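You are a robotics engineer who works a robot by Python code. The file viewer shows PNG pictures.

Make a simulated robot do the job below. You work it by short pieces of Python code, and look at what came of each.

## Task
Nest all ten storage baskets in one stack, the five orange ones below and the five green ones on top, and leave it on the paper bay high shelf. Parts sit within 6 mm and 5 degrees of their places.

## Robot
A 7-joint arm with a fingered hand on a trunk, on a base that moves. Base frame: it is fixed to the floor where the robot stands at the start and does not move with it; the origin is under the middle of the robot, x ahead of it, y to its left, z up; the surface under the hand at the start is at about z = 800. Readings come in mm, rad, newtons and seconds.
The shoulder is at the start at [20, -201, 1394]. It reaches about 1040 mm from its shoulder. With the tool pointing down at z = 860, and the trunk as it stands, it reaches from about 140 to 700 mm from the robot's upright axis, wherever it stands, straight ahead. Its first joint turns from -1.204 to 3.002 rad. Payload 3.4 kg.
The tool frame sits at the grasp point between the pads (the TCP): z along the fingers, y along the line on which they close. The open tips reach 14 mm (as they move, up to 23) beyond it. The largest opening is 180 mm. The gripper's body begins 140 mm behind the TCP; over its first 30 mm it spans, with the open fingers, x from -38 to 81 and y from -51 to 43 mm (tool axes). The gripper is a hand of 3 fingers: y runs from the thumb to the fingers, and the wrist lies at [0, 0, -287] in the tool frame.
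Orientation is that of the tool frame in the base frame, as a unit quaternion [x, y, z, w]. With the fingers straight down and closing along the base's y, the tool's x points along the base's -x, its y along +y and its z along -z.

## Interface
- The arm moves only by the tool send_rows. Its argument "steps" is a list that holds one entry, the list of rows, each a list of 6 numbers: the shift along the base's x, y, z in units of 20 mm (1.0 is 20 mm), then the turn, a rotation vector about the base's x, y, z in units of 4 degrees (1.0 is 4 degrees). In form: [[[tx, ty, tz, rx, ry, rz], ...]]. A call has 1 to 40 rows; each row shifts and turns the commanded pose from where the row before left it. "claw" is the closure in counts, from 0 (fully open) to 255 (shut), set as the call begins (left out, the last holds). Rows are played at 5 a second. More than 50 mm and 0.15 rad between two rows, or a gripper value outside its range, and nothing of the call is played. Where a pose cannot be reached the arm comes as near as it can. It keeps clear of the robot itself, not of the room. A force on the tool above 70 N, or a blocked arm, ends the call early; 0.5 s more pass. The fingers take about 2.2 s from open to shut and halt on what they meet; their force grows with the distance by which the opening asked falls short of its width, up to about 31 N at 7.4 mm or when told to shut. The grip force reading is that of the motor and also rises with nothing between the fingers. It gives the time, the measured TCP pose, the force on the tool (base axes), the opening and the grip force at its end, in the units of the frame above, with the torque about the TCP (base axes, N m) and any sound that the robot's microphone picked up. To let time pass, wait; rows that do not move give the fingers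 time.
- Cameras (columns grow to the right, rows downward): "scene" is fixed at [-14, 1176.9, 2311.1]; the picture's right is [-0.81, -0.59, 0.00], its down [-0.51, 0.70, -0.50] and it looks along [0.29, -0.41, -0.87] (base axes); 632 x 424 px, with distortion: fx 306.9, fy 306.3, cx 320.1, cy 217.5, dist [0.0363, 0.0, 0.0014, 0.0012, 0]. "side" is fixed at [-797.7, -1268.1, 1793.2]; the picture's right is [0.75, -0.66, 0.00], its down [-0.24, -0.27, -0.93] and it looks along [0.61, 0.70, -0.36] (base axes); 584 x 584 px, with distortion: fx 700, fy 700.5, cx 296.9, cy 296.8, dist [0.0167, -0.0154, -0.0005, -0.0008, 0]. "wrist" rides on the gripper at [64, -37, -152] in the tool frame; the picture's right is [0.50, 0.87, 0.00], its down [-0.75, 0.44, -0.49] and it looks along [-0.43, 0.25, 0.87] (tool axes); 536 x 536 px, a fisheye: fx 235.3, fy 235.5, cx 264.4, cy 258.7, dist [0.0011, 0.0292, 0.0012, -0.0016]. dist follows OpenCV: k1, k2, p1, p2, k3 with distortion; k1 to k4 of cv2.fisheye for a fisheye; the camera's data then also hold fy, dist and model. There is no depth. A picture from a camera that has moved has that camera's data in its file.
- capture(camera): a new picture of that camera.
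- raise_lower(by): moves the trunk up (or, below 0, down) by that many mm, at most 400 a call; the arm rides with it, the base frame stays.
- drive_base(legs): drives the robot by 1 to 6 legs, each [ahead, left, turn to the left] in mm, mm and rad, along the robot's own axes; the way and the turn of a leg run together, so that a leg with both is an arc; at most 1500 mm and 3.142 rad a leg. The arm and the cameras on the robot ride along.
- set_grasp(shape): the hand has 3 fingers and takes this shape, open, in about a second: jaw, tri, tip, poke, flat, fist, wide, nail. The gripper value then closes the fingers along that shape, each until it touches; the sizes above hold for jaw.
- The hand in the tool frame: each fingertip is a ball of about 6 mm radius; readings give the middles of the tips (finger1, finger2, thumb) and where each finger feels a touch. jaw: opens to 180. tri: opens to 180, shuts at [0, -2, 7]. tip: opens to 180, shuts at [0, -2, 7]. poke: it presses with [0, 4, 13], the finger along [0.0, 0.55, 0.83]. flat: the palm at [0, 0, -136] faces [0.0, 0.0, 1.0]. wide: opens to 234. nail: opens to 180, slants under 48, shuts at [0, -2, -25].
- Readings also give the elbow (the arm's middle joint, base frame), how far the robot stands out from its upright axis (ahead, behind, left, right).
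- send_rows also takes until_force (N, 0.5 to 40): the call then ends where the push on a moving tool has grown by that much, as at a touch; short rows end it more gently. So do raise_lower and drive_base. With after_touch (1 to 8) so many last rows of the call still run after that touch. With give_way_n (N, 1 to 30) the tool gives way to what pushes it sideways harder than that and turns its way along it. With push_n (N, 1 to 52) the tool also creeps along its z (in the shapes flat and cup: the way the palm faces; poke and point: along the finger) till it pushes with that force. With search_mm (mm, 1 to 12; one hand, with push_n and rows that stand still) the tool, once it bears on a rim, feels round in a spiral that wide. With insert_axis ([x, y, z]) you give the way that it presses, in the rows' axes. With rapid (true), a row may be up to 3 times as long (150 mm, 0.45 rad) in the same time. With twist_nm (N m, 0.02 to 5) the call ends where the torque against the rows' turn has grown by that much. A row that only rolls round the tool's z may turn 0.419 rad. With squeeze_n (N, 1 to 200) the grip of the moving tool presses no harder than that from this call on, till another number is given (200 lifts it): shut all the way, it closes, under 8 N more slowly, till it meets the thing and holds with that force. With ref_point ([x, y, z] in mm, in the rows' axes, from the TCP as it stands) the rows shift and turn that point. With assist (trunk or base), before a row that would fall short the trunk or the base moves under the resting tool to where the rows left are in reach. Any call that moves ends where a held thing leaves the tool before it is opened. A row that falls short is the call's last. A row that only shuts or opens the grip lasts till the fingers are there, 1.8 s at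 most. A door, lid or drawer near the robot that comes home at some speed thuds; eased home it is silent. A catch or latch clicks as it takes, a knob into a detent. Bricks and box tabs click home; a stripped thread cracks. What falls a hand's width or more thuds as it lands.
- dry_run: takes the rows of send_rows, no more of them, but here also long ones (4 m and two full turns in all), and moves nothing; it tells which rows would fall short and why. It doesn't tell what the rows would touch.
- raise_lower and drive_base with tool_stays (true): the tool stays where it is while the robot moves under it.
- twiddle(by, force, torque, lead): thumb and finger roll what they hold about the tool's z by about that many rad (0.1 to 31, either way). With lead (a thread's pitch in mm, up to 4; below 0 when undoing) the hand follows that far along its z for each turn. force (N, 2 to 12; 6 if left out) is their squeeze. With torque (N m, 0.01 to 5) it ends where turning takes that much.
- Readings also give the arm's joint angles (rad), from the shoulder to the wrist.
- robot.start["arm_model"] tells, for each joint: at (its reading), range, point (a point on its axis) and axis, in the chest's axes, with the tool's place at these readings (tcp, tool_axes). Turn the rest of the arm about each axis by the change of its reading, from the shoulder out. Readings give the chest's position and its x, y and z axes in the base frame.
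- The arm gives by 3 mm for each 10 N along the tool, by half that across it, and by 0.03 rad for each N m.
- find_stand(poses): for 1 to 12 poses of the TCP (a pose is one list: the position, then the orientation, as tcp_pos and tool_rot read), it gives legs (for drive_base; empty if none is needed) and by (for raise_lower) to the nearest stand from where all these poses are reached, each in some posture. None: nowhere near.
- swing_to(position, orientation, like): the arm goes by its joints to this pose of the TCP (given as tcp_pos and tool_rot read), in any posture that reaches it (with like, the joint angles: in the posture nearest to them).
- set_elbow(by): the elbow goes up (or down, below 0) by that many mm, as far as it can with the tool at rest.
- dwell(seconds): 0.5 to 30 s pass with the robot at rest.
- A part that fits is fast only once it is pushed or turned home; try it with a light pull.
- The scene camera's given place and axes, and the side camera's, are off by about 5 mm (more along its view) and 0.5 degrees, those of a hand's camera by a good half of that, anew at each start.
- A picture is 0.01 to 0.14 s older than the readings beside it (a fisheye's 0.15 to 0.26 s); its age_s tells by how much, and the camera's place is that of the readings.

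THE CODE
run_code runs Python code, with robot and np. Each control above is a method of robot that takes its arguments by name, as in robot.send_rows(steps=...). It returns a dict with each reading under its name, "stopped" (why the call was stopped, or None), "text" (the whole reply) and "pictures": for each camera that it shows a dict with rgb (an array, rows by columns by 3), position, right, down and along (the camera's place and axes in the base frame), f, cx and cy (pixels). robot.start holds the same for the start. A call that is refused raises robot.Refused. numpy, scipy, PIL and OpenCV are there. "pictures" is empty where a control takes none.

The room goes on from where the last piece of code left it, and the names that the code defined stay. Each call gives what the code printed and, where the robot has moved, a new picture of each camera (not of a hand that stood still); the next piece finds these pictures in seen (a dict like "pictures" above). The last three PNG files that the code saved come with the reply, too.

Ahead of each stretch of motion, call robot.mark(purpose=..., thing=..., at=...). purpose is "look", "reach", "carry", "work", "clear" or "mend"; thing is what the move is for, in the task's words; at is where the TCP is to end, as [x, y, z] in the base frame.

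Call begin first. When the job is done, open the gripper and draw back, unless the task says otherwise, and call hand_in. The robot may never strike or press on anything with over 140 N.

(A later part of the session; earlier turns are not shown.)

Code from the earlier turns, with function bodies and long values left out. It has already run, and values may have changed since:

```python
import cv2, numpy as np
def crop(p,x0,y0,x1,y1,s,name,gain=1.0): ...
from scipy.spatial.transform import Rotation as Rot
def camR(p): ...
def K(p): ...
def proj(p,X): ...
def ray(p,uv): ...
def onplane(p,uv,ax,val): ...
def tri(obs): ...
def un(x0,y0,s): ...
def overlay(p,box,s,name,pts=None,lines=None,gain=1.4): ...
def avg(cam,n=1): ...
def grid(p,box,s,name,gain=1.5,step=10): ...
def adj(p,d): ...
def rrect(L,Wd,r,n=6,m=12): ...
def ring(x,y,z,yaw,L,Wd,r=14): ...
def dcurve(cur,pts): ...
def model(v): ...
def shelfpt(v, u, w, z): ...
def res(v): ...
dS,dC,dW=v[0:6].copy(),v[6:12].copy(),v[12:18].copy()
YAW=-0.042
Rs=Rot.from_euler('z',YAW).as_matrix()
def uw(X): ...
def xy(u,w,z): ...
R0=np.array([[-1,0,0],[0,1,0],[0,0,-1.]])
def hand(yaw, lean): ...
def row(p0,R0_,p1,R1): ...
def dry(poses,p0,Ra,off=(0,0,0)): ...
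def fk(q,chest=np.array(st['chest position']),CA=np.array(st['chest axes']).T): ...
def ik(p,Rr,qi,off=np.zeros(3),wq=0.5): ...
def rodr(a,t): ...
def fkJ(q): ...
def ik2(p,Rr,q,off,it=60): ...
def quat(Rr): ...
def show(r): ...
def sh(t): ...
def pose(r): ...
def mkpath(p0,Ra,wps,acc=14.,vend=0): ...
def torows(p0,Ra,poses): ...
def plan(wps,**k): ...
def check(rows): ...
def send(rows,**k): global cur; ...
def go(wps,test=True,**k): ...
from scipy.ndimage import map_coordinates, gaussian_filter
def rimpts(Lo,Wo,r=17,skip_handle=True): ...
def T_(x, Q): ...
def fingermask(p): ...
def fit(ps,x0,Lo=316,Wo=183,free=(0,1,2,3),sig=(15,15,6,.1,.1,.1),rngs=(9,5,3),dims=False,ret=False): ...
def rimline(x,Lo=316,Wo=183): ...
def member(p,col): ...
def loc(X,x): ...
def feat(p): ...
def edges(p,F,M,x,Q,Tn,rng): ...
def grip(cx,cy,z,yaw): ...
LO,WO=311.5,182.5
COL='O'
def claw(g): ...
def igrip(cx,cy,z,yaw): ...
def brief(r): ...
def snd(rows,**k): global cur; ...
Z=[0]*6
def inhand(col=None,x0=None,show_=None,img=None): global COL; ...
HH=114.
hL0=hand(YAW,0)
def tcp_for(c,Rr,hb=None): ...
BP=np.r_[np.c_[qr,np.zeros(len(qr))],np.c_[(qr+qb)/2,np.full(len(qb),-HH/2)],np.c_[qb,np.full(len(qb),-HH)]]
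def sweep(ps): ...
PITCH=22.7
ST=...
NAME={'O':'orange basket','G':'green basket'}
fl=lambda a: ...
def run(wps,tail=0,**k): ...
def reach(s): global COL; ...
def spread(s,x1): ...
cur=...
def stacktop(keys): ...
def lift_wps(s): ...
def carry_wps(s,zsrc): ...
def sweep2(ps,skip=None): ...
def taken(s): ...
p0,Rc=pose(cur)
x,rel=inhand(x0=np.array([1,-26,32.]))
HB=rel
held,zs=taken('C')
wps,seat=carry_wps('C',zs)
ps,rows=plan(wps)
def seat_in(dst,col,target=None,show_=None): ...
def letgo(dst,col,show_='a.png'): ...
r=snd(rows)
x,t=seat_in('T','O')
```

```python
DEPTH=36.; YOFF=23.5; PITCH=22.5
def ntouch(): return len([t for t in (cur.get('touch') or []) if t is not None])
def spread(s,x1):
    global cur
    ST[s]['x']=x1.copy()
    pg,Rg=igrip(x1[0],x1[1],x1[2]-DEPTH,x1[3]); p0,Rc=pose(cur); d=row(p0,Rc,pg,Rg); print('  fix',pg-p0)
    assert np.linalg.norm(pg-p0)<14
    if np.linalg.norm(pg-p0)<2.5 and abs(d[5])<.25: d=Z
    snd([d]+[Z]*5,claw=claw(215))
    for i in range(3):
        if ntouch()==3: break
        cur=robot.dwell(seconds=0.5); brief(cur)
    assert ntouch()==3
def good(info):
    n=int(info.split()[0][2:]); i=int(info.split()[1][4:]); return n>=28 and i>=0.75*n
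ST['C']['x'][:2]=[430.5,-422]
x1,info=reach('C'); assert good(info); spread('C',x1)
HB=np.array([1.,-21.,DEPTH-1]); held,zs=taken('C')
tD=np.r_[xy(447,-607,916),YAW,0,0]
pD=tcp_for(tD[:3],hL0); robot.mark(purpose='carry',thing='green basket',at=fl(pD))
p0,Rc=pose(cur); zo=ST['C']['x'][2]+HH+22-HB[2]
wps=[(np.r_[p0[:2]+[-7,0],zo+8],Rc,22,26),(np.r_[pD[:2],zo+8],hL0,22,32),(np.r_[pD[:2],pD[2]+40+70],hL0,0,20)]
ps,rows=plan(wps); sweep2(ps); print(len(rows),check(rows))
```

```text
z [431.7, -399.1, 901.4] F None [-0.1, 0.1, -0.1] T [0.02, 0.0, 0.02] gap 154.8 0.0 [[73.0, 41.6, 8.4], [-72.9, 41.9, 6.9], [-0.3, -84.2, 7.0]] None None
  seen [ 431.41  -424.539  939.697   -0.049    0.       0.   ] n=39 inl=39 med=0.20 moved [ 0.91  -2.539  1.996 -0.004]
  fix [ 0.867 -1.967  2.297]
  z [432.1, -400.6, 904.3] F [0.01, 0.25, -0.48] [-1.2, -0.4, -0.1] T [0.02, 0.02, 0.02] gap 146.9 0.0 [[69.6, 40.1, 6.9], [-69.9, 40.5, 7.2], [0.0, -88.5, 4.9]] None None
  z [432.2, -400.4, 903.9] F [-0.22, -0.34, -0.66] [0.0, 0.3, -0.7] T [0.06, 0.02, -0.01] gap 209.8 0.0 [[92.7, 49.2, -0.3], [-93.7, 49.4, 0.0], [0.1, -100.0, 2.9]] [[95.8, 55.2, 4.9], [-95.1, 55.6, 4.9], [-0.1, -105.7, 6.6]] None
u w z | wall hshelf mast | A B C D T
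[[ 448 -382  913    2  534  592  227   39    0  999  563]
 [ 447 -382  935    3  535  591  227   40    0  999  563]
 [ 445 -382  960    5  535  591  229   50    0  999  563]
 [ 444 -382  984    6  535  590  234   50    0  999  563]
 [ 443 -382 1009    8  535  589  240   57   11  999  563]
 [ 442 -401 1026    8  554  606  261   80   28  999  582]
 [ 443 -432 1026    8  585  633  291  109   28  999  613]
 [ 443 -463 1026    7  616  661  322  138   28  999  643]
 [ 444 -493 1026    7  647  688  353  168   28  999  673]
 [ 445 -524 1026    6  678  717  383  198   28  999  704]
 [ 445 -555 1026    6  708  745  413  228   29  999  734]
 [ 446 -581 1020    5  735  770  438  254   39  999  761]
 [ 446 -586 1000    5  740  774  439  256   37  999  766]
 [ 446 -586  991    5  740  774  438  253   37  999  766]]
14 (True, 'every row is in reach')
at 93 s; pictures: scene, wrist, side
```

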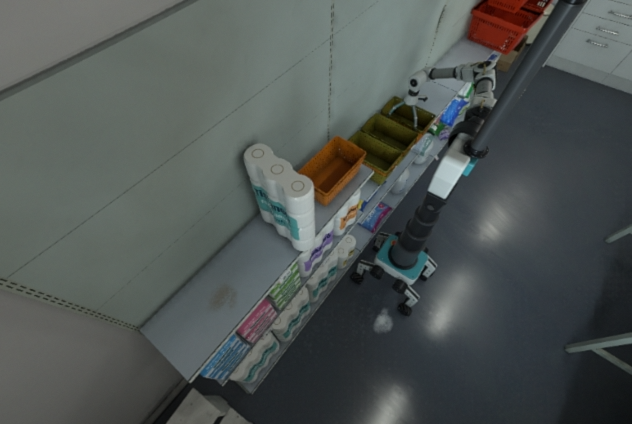

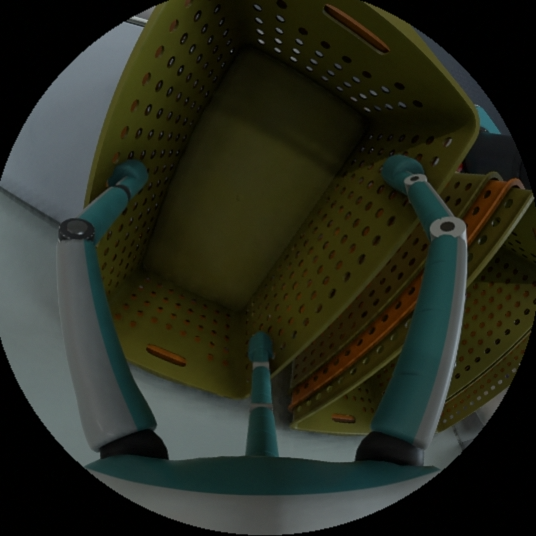

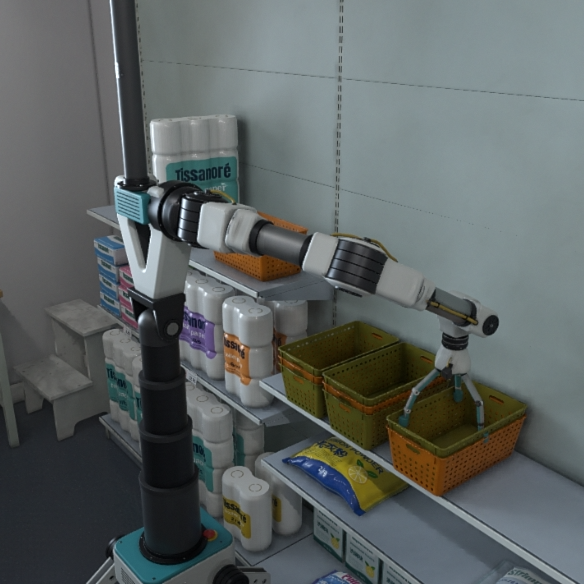

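```python
tD=np.r_[xy(442,-606,916),YAW,0,0]; pD=tcp_for(tD[:3],hL0)
wps=[(np.r_[p0[:2]+[-8,0],zo+6],Rc,22,26),(np.r_[pD[:2]+[-2,0],zo+6],hL0,22,32),(np.r_[pD[:2],pD[2]+30+75],hL0,0,20)]
run(wps); assert ntouch()==3
cur=robot.raise_lower(by=-75); brief(cur); assert not cur['stopped']
x,t=seat_in('D','G',target=tD)
if abs(x[2]-t[2])<6: letgo('D','G')
print(cur['joint angles'],cur['trunk travel left (down, up)'])
```

```text
z [415.1, -603.5, 986.4] F None [0.7, -0.2, -0.7] T [0.05, 0.04, 0.03] gap 184.5 0.0 [[99.4, 57.1, -3.5], [-98.7, 56.3, -4.7], [0.0, -94.0, 3.2]] [[102.0, 63.0, -0.3], [-101.7, 63.2, -0.4], [0.0, -99.2, 5.3]] None
  z [416.3, -603.6, 911.5] F None [0.0, 0.1, -1.3] T [0.03, 0.0, 0.0] gap 184.2 0.1 [[99.4, 57.1, -3.5], [-99.1, 56.8, -4.3], [0.0, -94.0, 3.2]] [[102.0, 63.4, -0.5], [-101.8, 62.9, 0.2], [-0.6, -98.6, 5.0]] None
  basket [ 416.895 -623.251  946.778] uw [ 442.696 -605.197  946.778] ang [-0.048  0.008  0.002] in hand [  1.487 -19.466  35.354] dyaw -0.006 n=48 inl=47 med=0.16
  to go [ -0.729  -0.773 -30.778] 0.006
  z [414.7, -604.0, 886.5] F None [0.2, 0.4, -1.0] T [-0.02, -0.01, -0.01] gap 185.0 0.1 [[98.3, 55.7, -4.8], [-99.1, 56.8, -4.3], [0.0, -94.0, 3.2]] [[102.0, 62.4, 0.8], [-100.9, 63.1, 0.1], [0.2, -98.6, 4.8]] None
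  z [413.9, -602.4, 882.6] F None [0.2, 0.8, -0.5] T [0.07, 0.1, -0.03] gap 183.8 0.1 [[99.4, 56.8, -3.9], [-99.1, 56.8, -4.3], [0.0, -94.0, 3.2]] [[102.8, 62.6, 0.8], [-101.6, 63.0, 0.0], [0.2, -99.5, 5.1]] stopped in row 3: the force on the tool changed by as much as was asked; the commanded pose now lies on the row's line, as far along as the tool got
  basket [ 414.672 -623.289  917.199] uw [ 440.476 -605.328  917.199] ang [-0.044 -0.003  0.003] in hand [  1.354 -20.71   34.689] dyaw -0.006 n=49 inl=49 med=0.19
  off seat [-1.494  0.735  1.199 -0.002]
  z [416.4, -602.8, 883.4] F [-0.01, -0.06, -0.1] [0.5, -0.5, -0.6] T [0.0, 0.0, 0.03] gap 159.0 4.9 [[75.8, 43.9, 7.6], [-75.5, 42.4, 7.8], [-0.4, -84.2, 7.2]] None None
  basket [ 416.188 -621.988  917.797] uw [ 441.937 -603.965  917.797] ang [-0.034  0.007  0.005] in hand [  0.409 -19.116  34.436] dyaw 0.002 n=50 inl=50 med=0.13
[1.127, 1.262, -1.415, 0.442, -1.377, 1.326, 0.754] [-422.0, 120.0]
at 103 s; pictures: scene, wrist, side, a.png
```

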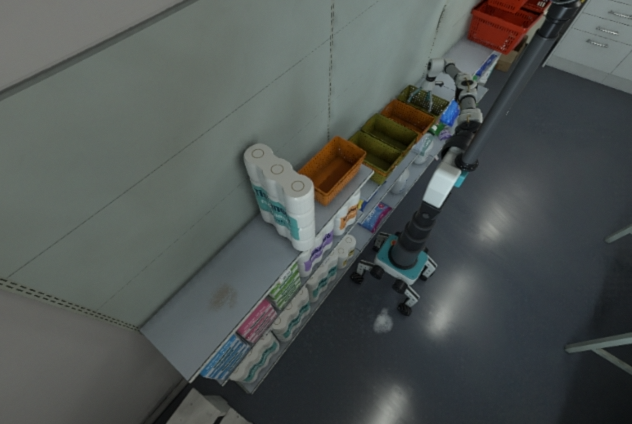

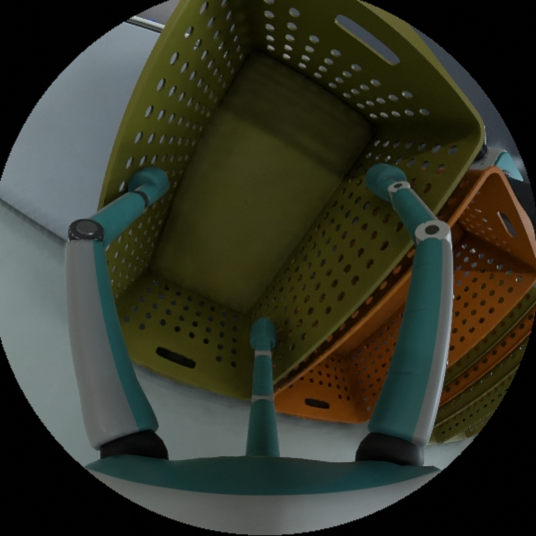

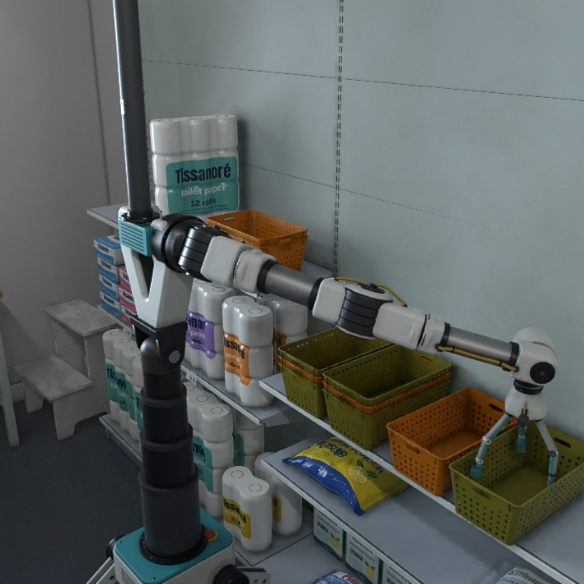

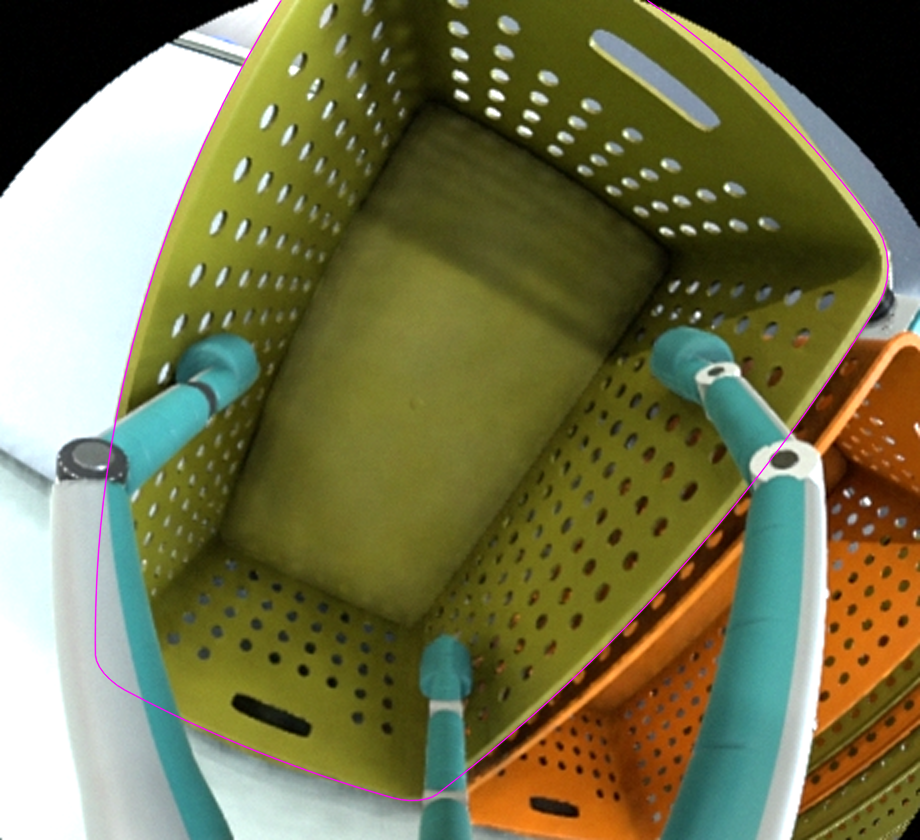

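```python
def between(w0,w1):
    lo,hi=min(w0,w1)-110,max(w0,w1)+110
    return max([ST[k]['x'][2] for k in ST if k!='T' and ST[k]['c'] and lo<uw(ST[k]['x'][:3])[1]<hi]+[800.])
def reach(s):
    global COL
    x=ST[s]['x']; COL=ST[s]['c'][-1]
    pg,Rg=igrip(x[0],x[1],x[2]-DEPTH,x[3]); p0,Rc=pose(cur); w=uw(pg)[1]
    robot.mark(purpose='reach',thing=NAME[COL],at=fl(pg))
    if uw(p0)[1]>250:   # from the high shelf
        zt=ST['T']['x'][2]+48; top=between(w,min(w+120,0))
        wps=[(np.r_[p0[:2],zt+6],Rc,35,30),(xy(425,105 if w<-50 else 75,zt),hand(YAW+(.45 if w<-50 else .25),0),70 if w<-50 else 60,45),(np.r_[pg[:2],top+70],Rg,55,45),(pg,Rg,0,25)]
    else:
        top=between(uw(p0)[1]-22,w-22)
        wps=[(np.r_[p0[:2],top+48],Rc,38,30),(np.r_[pg[:2],top+48],Rg,38,40),(pg,Rg,0,25)]
    run(wps)
    x1,info=fit([robot.capture(camera='wrist')['pictures']['wrist']],x,LO,WO,sig=(15,15,8,.1,.1,.1),rngs=(14,8,4,3)); print('  seen',x1,info,'moved',x1[:4]-x[:4])
    return x1,info
def to_T(s,verbose=False):
    global HB
    x1,info=reach(s); assert good(info); spread(s,x1)
    HB=np.array([1.5,-20.5,DEPTH-1.5]); held,zs=taken(s)
    wps,seat=carry_wps(s,zs); robot.mark(purpose='carry',thing=NAME[held],at=fl(seat))
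    if verbose: sweep2(plan(wps)[0])
    run(wps); assert ntouch()==3
    x,t=seat_in('T',held); assert abs(x[2]-t[2])<5
    return letgo('T',held)
to_T('C',True)
overlay(adj(robot.capture(camera='side')['pictures']['side'],dS),(180,150,360,320),5,'b.png',gain=1.7);
```

```text
z [430.8, -402.1, 880.4] F None [-0.4, 0.0, 0.2] T [-0.02, -0.05, 0.01] gap 153.8 0.1 [[72.7, 42.4, 7.1], [-73.7, 41.8, 6.6], [-0.4, -84.2, 7.2]] None None
  seen [ 429.54  -429.542  919.247   -0.057    0.       0.   ] n=42 inl=38 med=0.25 moved [-1.87  -5.004  2.049 -0.008]
  fix [ 0.074 -3.98   2.847]
  z [431.1, -405.6, 882.3] F [-0.21, -0.07, -0.42] [-0.3, 0.8, 0.5] T [-0.01, 0.0, 0.04] gap 184.9 0.0 [[83.7, 48.4, 1.7], [-83.9, 48.2, 1.9], [-0.3, -102.1, 0.5]] [[87.1, 53.9, 4.7], [-88.0, 55.4, 2.8], [0.2, -107.3, 5.0]] None
u w z | wall hshelf mast | A B C D T
[[ 447 -387  892    2  539  596  232   44  999   11  568]
 [ 446 -387  915    3  540  595  232   44  999   20  568]
 [ 445 -387  943    5  540  595  233   47  999   20  568]
 [ 444 -387  971    6  540  594  236   55  999   31  568]
 [ 442 -387  998    7  540  593  243   57  999   31  568]
 [ 441 -387 1026    9  540  593  246   65  999   40  568]
 [ 440 -387 1054   10  540  592  252   66  999   62  567]
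 [ 437 -377 1085   13  532  583  248   71  999   95  556]
 [ 433 -349 1114   14  503  560  226   77  999  134  524]
 [ 429 -320 1144   16  474  536  207  102  999  172  490]
 [ 425 -290 1173   17  447  512  197  131  999  211  456]
 [ 420 -261 1202   19  420  489  196  160  999  249  422]
 [ 416 -232 1231   21  393  466  206  189  999  288  391]
 [ 412 -202 1259   23  366  442  222  217  999  326  361]
 [ 408 -167 1282   24  336  418  241  241  999  363  328]
 [ 404 -129 1299   24  302  392  257  257  999  396  286]
 [ 402  -89 1308   24  266  368  267  267  999  426  242]
 [ 399  -48 1312   24  229  345  270  270  999  453  196]
 [ 397   -6 1314   25  197  324  273  273  999  481  150]
 [ 395   35 1317   27  174  305  275  275  999  511  103]
 [ 393   76 1319   30  162  288  278  278  999  542   58]
 [ 391  118 1322   34  162  274  280  284  999  575   23]
 [ 389  159 1324   39  164  265  282  296  999  609   24]
 [ 390  199 1326   41  166  262  284  311  999  642   26]
 [ 394  238 1326   44  167  268  285  329  999  676   26]
 [ 400  275 1327   46  167  282  285  350  999  709   27]
 [ 409  310 1326   48  167  301  289  373  999  743   26]
 [ 418  344 1325   50  166  325  298  399  999  777   25]
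 [ 428  378 1325   54  165  352  312  427  999  814   25]
 [ 436  407 1317   59  157  376  321  449  999  843   17]
 [ 437  411 1296   60  136  379  306  440  999  839    0]
 [ 437  411 1276   60  116  379  290  429  999  833    0]
 [ 437  411 1256   60   97  379  274  419  999  826    0]
 [ 437  411 1247   60   87  379  267  414  999  823    0]]
  z [454.1, 392.9, 1247.8] F None [0.5, -0.3, -0.5] T [0.01, 0.03, 0.02] gap 184.3 0.1 [[99.0, 56.4, -4.4], [-98.9, 56.5, -5.0], [0.0, -93.5, 4.1]] [[102.3, 63.1, -0.6], [-102.1, 63.8, -0.1], [0.5, -100.6, 5.8]] None
  basket [ 475.095  392.308 1280.494] uw [ 458.204  411.91  1280.494] ang [ 1.497 -0.011 -0.01 ] in hand [  1.096 -21.024  32.663] dyaw -0.004 n=45 inl=39 med=0.20
  to go [ -0.41    0.269 -39.444] 0.013
  z [453.4, 391.5, 1214.2] F None [-0.1, -1.1, -1.7] T [-0.04, 0.02, -0.04] gap 184.2 0.0 [[98.9, 56.4, -4.9], [-99.2, 57.6, -4.1], [-0.3, -95.6, 3.0]] [[103.5, 63.2, 0.3], [-102.1, 63.2, 0.7], [-0.9, -99.6, 5.7]] None
  z [454.8, 391.6, 1208.0] F None [-0.6, -0.2, 0.3] T [-0.2, 0.17, -0.04] gap 184.4 0.1 [[99.4, 56.4, -3.7], [-98.1, 57.0, -5.0], [-0.3, -95.6, 3.0]] [[102.1, 62.5, 0.8], [-101.6, 62.9, -0.2], [0.1, -100.0, 6.3]] stopped in row 3: the force on the tool changed by as much as was asked; the commanded pose now lies on the row's line, as far along as the tool got
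  basket [ 475.493  393.66  1240.725] uw [ 458.545  413.278 1240.725] ang [ 1.509 -0.003  0.003] in hand [  2.986 -20.65   32.681] dyaw -0.008 n=50 inl=46 med=0.20
  off seat [ 0.807  1.083 -0.325 -0.001]
  z [454.6, 392.0, 1207.6] F [0.17, 0.13, 0.5] [0.1, -0.2, 0.2] T [0.01, 0.03, -0.04] gap 158.0 8.3 [[73.5, 43.2, 8.9], [-75.3, 42.7, 7.6], [0.0, -84.8, 6.0]] None None
  basket [ 474.354  392.776 1241.026] uw [ 457.444  412.347 1241.026] ang [ 1.515 -0.004  0.004] in hand [  1.717 -19.783  33.374] dyaw -0.004 n=51 inl=46 med=0.17
  step [-0.332  0.199 22.476  0.005]
at 122 s; pictures: scene, wrist, side, a.png, b.png
```

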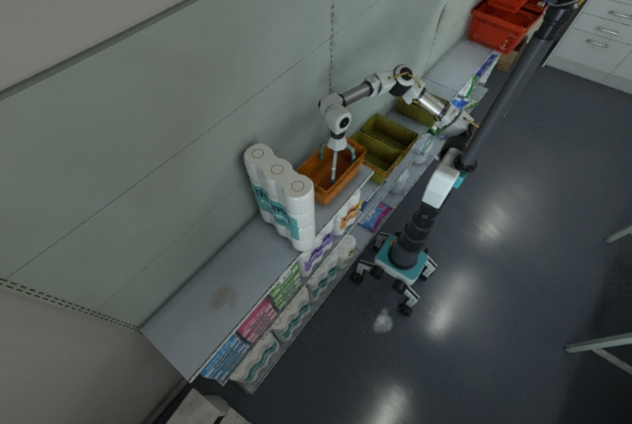

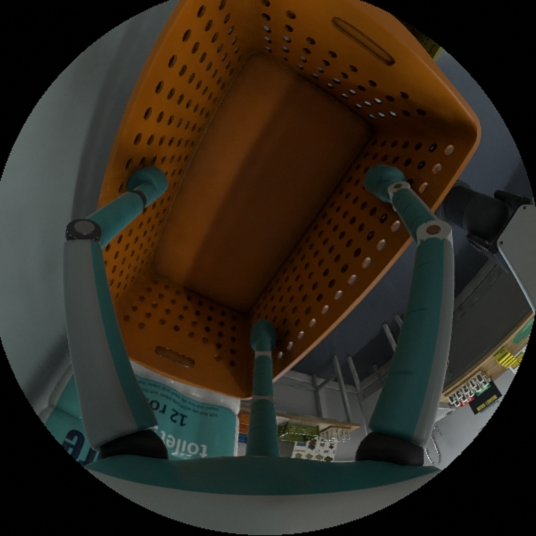

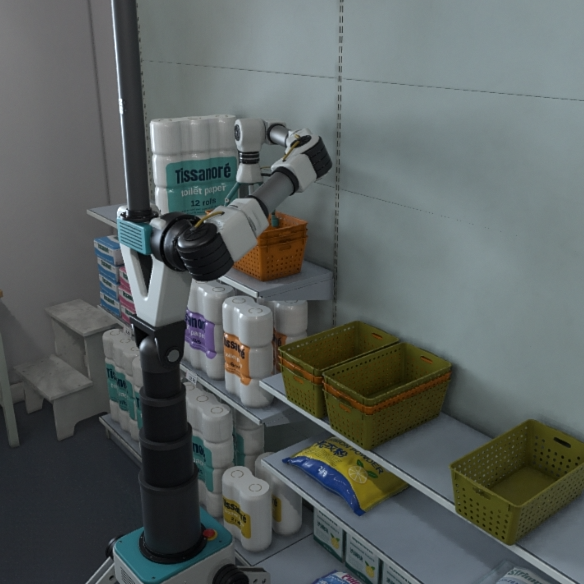

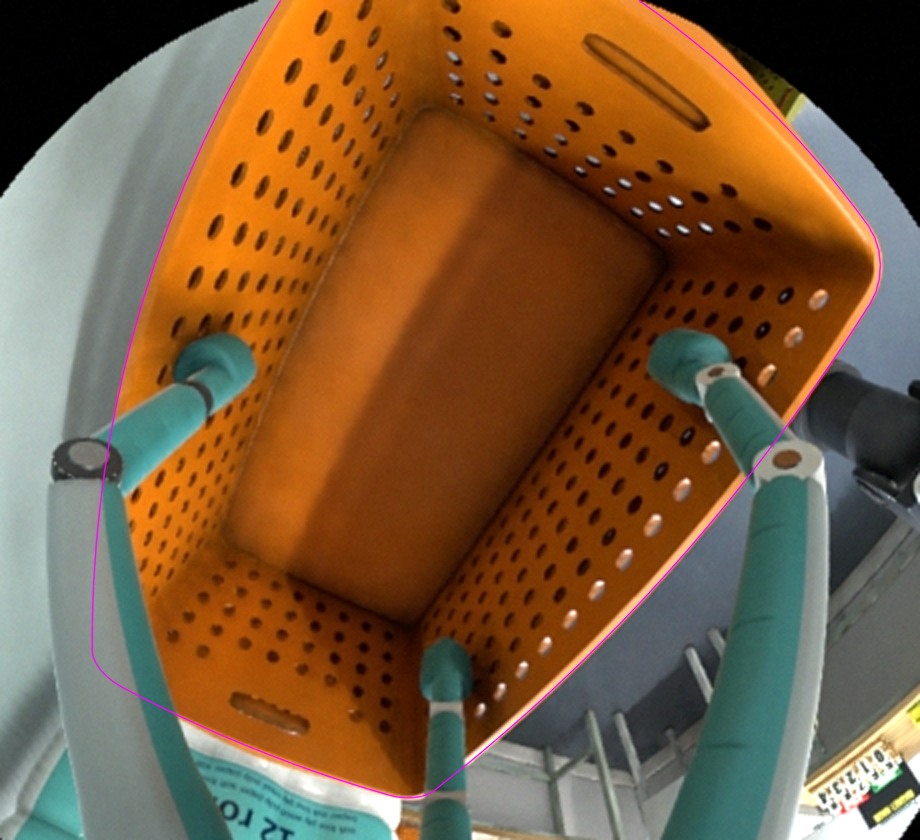

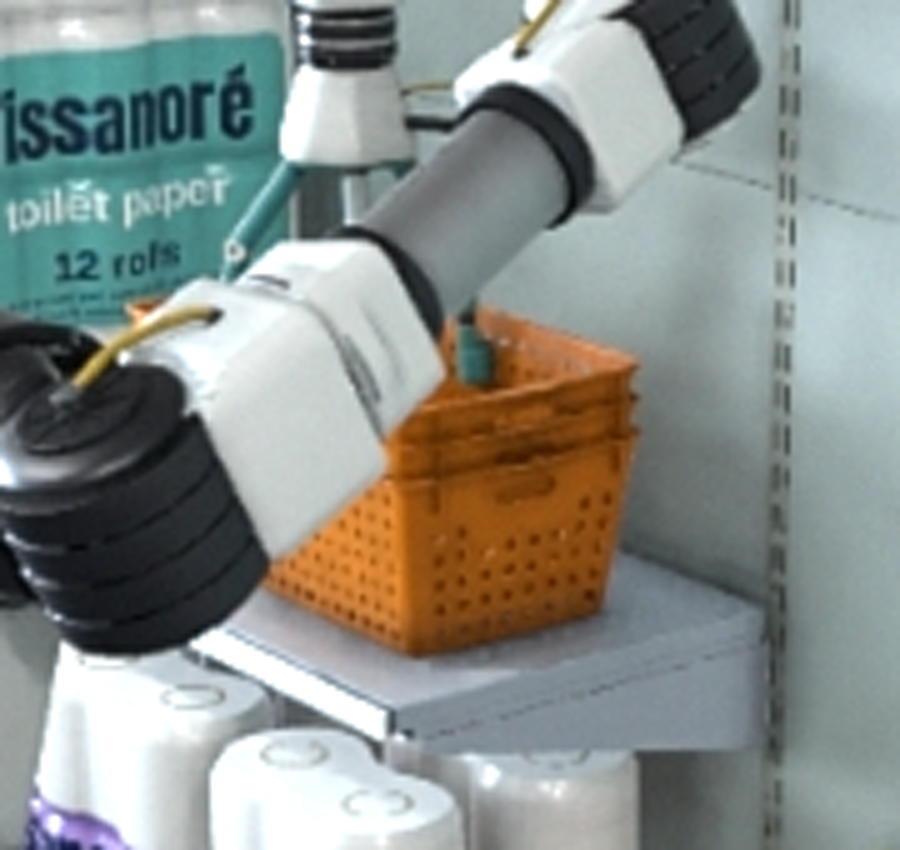

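```python
def to_low(s,dst,target=None,verbose=False):
    global HB
    x1,info=reach(s); assert good(info); spread(s,x1)
    HB=np.array([1.5,-20.5,DEPTH-1.]); held,zs=taken(s)
    t=target if target is not None else ST[dst]['x']+[0,0,PITCH,0,0,0]
    Rr=hand(t[3]+.005,0); pD=tcp_for(t[:3],Rr); robot.mark(purpose='carry',thing=NAME[held],at=fl(pD))
    p0,Rc=pose(cur); zo=between(uw(p0)[1]-22,uw(pD)[1]-22)+HH+26-HB[2]
    wps=[(np.r_[p0[:2]+[-9,0],zo],Rc,22,26),(np.r_[pD[:2]+[-3,0],zo],Rr,22,40),(pD+[0,0,35],Rr,0,22)]
    if verbose: sweep2(plan(wps)[0])
    run(wps); assert ntouch()==3
    x,t=seat_in(dst,held,target=t); assert abs(x[2]-t[2])<6
    return letgo(dst,held)
ST['A']['x']=np.array([451.,-8.,960.5,-.035,0,0])
to_low('A','C',np.r_[xy(443,-391,917),YAW,0,0],True)
```

```text
z [451.0, 14.8, 923.5] F None [-0.7, -1.2, 0.0] T [0.0, 0.0, 0.02] gap 155.8 0.0 [[71.7, 42.2, 7.3], [-72.8, 41.6, 7.1], [-0.1, -83.8, 6.7]] None None
  seen [452.12   -6.654 960.445  -0.034   0.      0.   ] n=47 inl=47 med=0.26 moved [ 1.12   1.346 -0.055  0.001]
  fix [1.922 2.032 0.945]
  z [453.7, 16.9, 925.3] F [-0.08, 0.58, 0.06] [0.5, 0.1, -0.6] T [0.05, -0.01, 0.0] gap 208.3 0.0 [[90.3, 48.6, 1.5], [-89.6, 48.5, 2.1], [-0.4, -101.1, 2.5]] [[92.0, 54.3, 7.1], [-90.9, 54.1, 6.6], [0.0, -107.0, 6.3]] None
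u w z | wall hshelf mast | A B C D T
[[ 452   36  935   -2  116  319    0   12  999  438  143]
 [ 450   36  958   -1  116  317    0   19  999  441  143]
 [ 449   36  984    1  117  316    0   19  999  446  143]
 [ 447   36 1010    3  117  314    0   29  999  451  143]
 [ 445   36 1036    4  117  312   17   29  999  455  143]
 [ 444   27 1062    6  126  314   43   29  999  452  152]
 [ 443  -11 1065    7  165  328   46   24  999  414  190]
 [ 442  -51 1065    7  204  347   46   24  999  375  230]
 [ 442  -91 1065    8  244  369   46   24  999  336  270]
 [ 441 -131 1065    8  284  394   46   24  999  297  310]
 [ 441 -171 1065    9  324  421   61   24  999  258  350]
 [ 440 -211 1065    9  364  450   93   24  999  220  390]
 [ 440 -251 1065   10  404  480  129   24  999  182  430]
 [ 439 -291 1065   11  444  512  167   24  999  146  470]
 [ 439 -330 1065   11  484  545  205   26  999  111  509]
 [ 439 -365 1059   11  518  574  238   48  999   81  545]
 [ 439 -371 1036   11  523  579  241   50  999   62  550]
 [ 439 -371 1014   11  523  579  235   49  999   52  550]
 [ 440 -371  992   10  523  579  231   40  999   50  550]
 [ 440 -371  970   10  523  580  228   39  999   48  550]
 [ 441 -371  948    9  523  580  223   36  999   40  550]
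 [ 441 -371  927    9  523  580  220   29  999   39  550]
 [ 441 -371  917    9  523  580  219   29  999   39  550]]
  z [424.6, -388.5, 916.7] F None [0.8, 0.2, -2.0] T [0.04, -0.02, -0.01] gap 184.8 0.0 [[100.4, 57.9, -4.5], [-99.6, 57.0, -3.3], [0.1, -93.4, 3.5]] [[102.4, 62.5, -0.1], [-101.9, 62.9, 0.1], [1.6, -100.0, 6.3]] None
  basket [ 428.137 -408.519  950.647] uw [ 444.912 -390.182  950.647] ang [-0.022  0.007  0.004] in hand [  4.284 -19.954  33.9  ] dyaw 0.012 n=42 inl=36 med=0.34
  to go [ -1.945  -0.737 -33.647] -0.02
  z [422.3, -388.8, 889.5] F None [-0.5, -0.6, -0.5] T [0.01, 0.0, 0.02] gap 186.4 0.0 [[98.2, 57.4, -3.9], [-98.3, 57.6, -4.4], [0.2, -94.6, 2.9]] [[101.6, 62.9, -0.1], [-101.1, 63.6, 0.2], [0.4, -100.7, 5.1]] None
  z [422.4, -389.2, 888.5] F None [-0.1, 0.9, 0.9] T [0.19, 0.2, -0.02] gap 183.2 0.0 [[97.8, 56.8, -2.8], [-97.9, 57.1, -2.9], [0.2, -94.6, 2.9]] [[101.8, 63.1, 0.6], [-100.6, 63.2, 1.1], [-0.1, -100.2, 3.2]] stopped in row 3: the force on the tool changed by as much as was asked; the commanded pose now lies on the row's line, as far along as the tool got
  basket [ 414.762 -404.41   925.203] uw [ 431.377 -386.639  925.203] ang [-0.067 -0.055 -0.016] in hand [ -6.979 -15.517  36.706] dyaw -0.005 n=28 inl=27 med=0.23
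  off seat [-11.43    4.845   8.203  -0.025]
Traceback (most recent call last):
  File "code44", line 15, in <module>
    to_low('A','C',np.r_[xy(443,-391,917),YAW,0,0],True)
    ~~~~~~^^^^^^^^^^^^^^^^^^^^^^^^^^^^^^^^^^^^^^^^^^^^^^
  File "code44", line 12, in to_low
    x,t=seat_in(dst,held,target=t); assert abs(x[2]-t[2])<6
                                           ^^^^^^^^^^^^^^^^
AssertionError
at 138 s; pictures: scene, wrist, side
```

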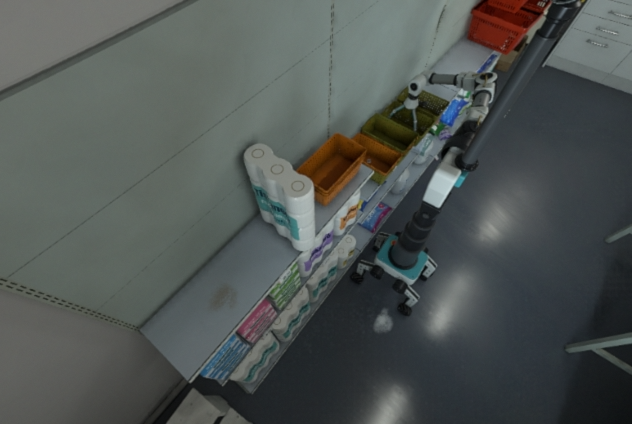

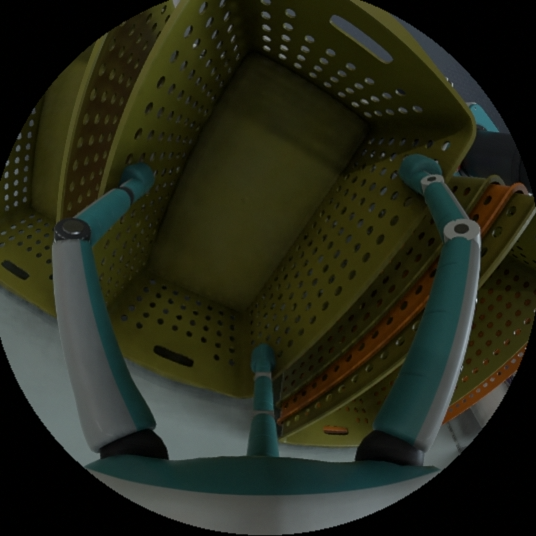

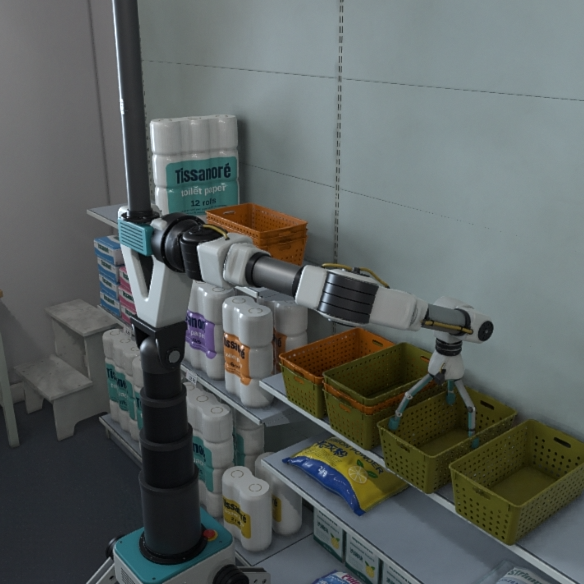

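```python
Wn=seen['wrist']; p0,Rc=pose(cur); Rh=Rc@R0.T; print(Rot.from_matrix(Rh).as_euler('ZYX'))
xe=np.r_[p0+Rh@np.array([1.5,-20.5,34.5]),Rot.from_matrix(Rh).as_euler('ZYX')[0]-.005,0,0]
def floorline(x,Lf=268,Wf=136,z=-112): q=rrect(Lf,Wf,8,4,16); return T_(np.array(x),np.c_[q,np.full(len(q),z)])
overlay(Wn,(40,0,500,440),3,'a.png',lines=[rimline(xe,LO,WO),floorline(xe)],gain=2.6)
overlay(adj(seen['side'],dS),(350,330,584,560),5,'b.png',lines=[rimline(xe,LO,WO),floorline(xe,272,140,-115)],gain=1.8); print(xe)
```

```text
[-0.062  0.008  0.004]
[ 422.898 -409.9    922.91    -0.067    0.       0.   ]
at 138 s; pictures: a.png, b.png
```

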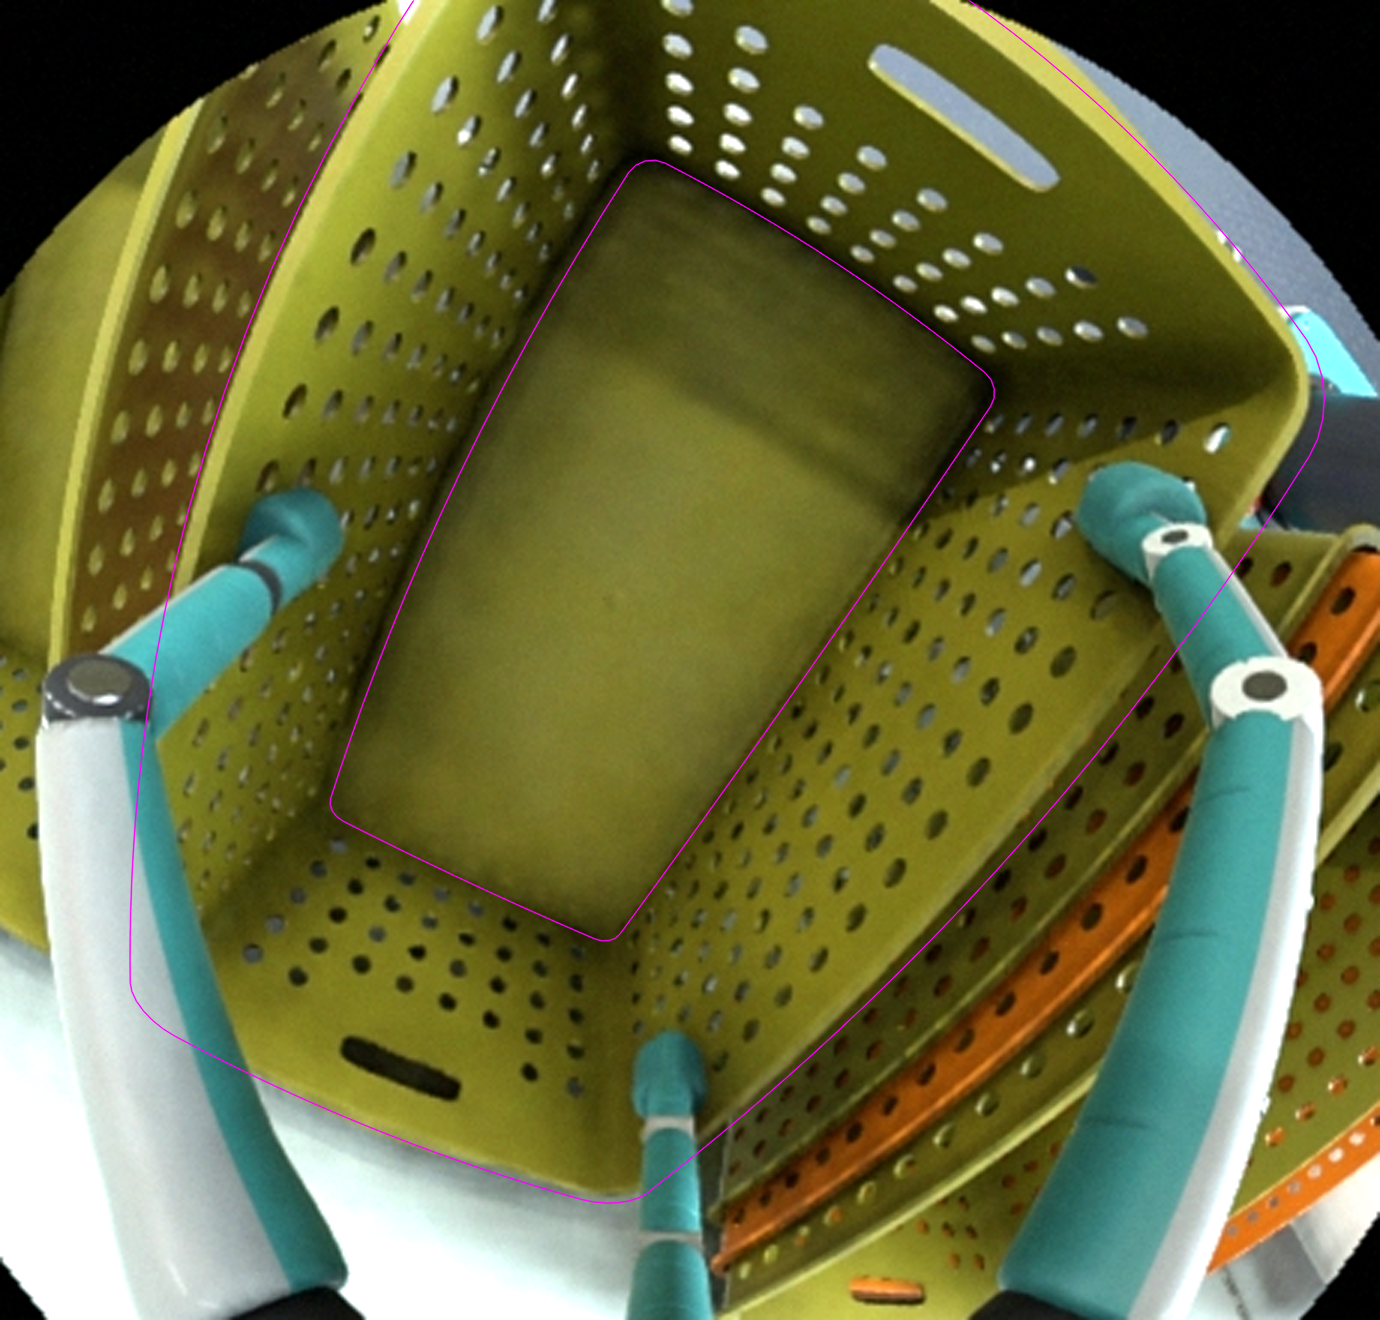

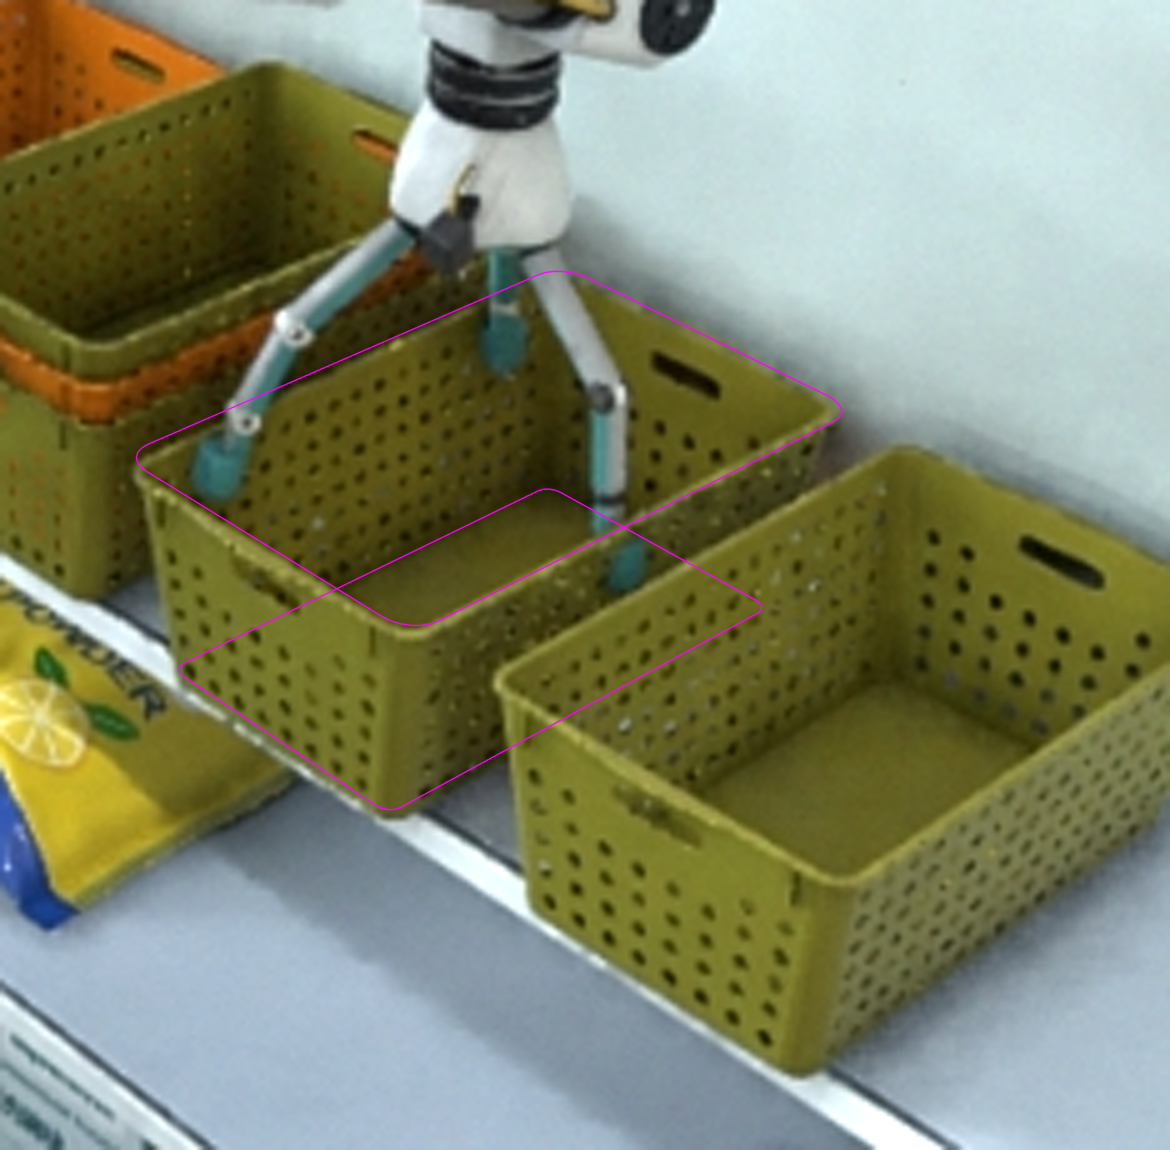

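```python
robot.mark(purpose='clear',thing='green basket',at=fl(pose(cur)[0]+[0,0,80]))
snd([Z]*2,claw=claw(155))
Wn=robot.capture(camera='wrist')['pictures']['wrist']
import inspect
THR=0.07
def edges(p,F,M,x,Q,Tn,rng):
    X=T_(x,Q); uv=proj(p,X); uv2=proj(p,T_(x,Q+Tn)); t=uv2-uv; t/=np.linalg.norm(t,axis=1)[:,None]; n=np.c_[t[:,1],-t[:,0]]
    out=proj(p,T_(x,Q+np.c_[Tn[:,1],-Tn[:,0],Tn[:,2]]))-uv; n*=np.sign((n*out).sum(1))[:,None]
    Rb=Rot.from_euler('ZYX',[x[3],x[5],x[4]]).as_matrix(); cb=(p['position']-x[:3])@Rb
    side=((cb[:2]-Q[:,:2])*np.c_[Tn[:,1],-Tn[:,0]]).sum(1)
    s=np.arange(-rng-1,rng+1.01,0.25); H,Wi=M.shape; idx=[];E_=[];N=[]; al=np.arange(-6,7,2)
    for i in range(len(Q)):
        if side[i]>0: continue
        c=uv[i]+s[:,None]*n[i]
        if c.min()<1 or c[:,0].max()>Wi-2 or c[:,1].max()>H-2: continue
        if M[np.round(c[:,1]).astype(int),np.round(c[:,0]).astype(int)].any(): continue
        cc_=c[None]+al[:,None,None]*t[i]*(1 if np.abs(Tn[i,:2]).max()>.99 else .2)
        pr=map_coordinates(F,[cc_[...,1],cc_[...,0]],order=1,mode='nearest'); g=np.median(pr[:,:-8]-pr[:,8:],axis=0); j=g.argmax()
        if g[j]<THR or j in(0,len(g)-1): continue
        idx.append(i);E_.append(uv[i]+s[j+4]*n[i]);N.append(n[i])
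    return np.array(idx,int),np.array(E_),np.array(N)
COL='G'
xe=np.array([424,-409,917.5,-.06,0,0])
for fr in (range(4),range(6)):
    for d in ([0,0,0,0,0,0],[3,-3,3,.02,0,0],[-3,3,-3,-.02,0,0]):
        print(fit([Wn],xe+d,LO,WO,free=fr,sig=(15,15,8,.1,.03,.03),rngs=(14,8,4,3)))
x,info=fit([Wn],xe,LO,WO,sig=(15,15,8,.1,.1,.1),rngs=(14,8,4,3))
overlay(Wn,(40,0,500,440),2,'a.png',lines=[rimline(x,LO,WO),floorline(x)],gain=2.6)
ST['C']['x']=x.copy(); ST['C']['c']=['G']; print({k:(v['x'][:4],v['c']) for k,v in ST.items()})
```

```text
z [422.8, -389.2, 888.5] F [-0.01, 0.08, -0.38] [0.3, -1.3, -0.3] T [-0.03, -0.01, 0.01] gap 158.5 0.5 [[76.1, 43.9, 7.5], [-74.7, 44.0, 7.5], [-0.2, -84.3, 6.8]] None None
(array([ 420.779, -406.609,  918.4  ,   -0.061,    0.   ,    0.   ]), 'n=45 inl=41 med=0.21')
(array([ 420.778, -406.598,  918.404,   -0.061,    0.   ,    0.   ]), 'n=45 inl=41 med=0.22')
(array([ 420.8  , -406.596,  918.396,   -0.061,    0.   ,    0.   ]), 'n=45 inl=41 med=0.18')
(array([ 420.725, -406.432,  918.429,   -0.061,   -0.002,   -0.   ]), 'n=48 inl=45 med=0.15')
(array([ 420.356, -406.176,  918.717,   -0.063,   -0.008,   -0.002]), 'n=47 inl=46 med=0.19')
(array([ 420.814, -406.582,  918.387,   -0.061,    0.   ,    0.   ]), 'n=48 inl=45 med=0.12')
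{'A': (array([452.12 ,  -6.654, 937.945,  -0.034]), ['G', 'O']), 'B': (array([ 443.5  , -196.5  ,  960.   ,   -0.041]), ['G', 'O', 'G']), 'C': (array([ 420.779, -406.609,  918.4  ,   -0.061]), ['G']), 'T': (array([ 474.354,  392.776, 1241.026,    1.515]), ['O', 'O', 'O']), 'D': (array([ 416.188, -621.988,  917.797,   -0.034]), ['G'])}
at 139 s; pictures: scene, wrist, side, a.png
```

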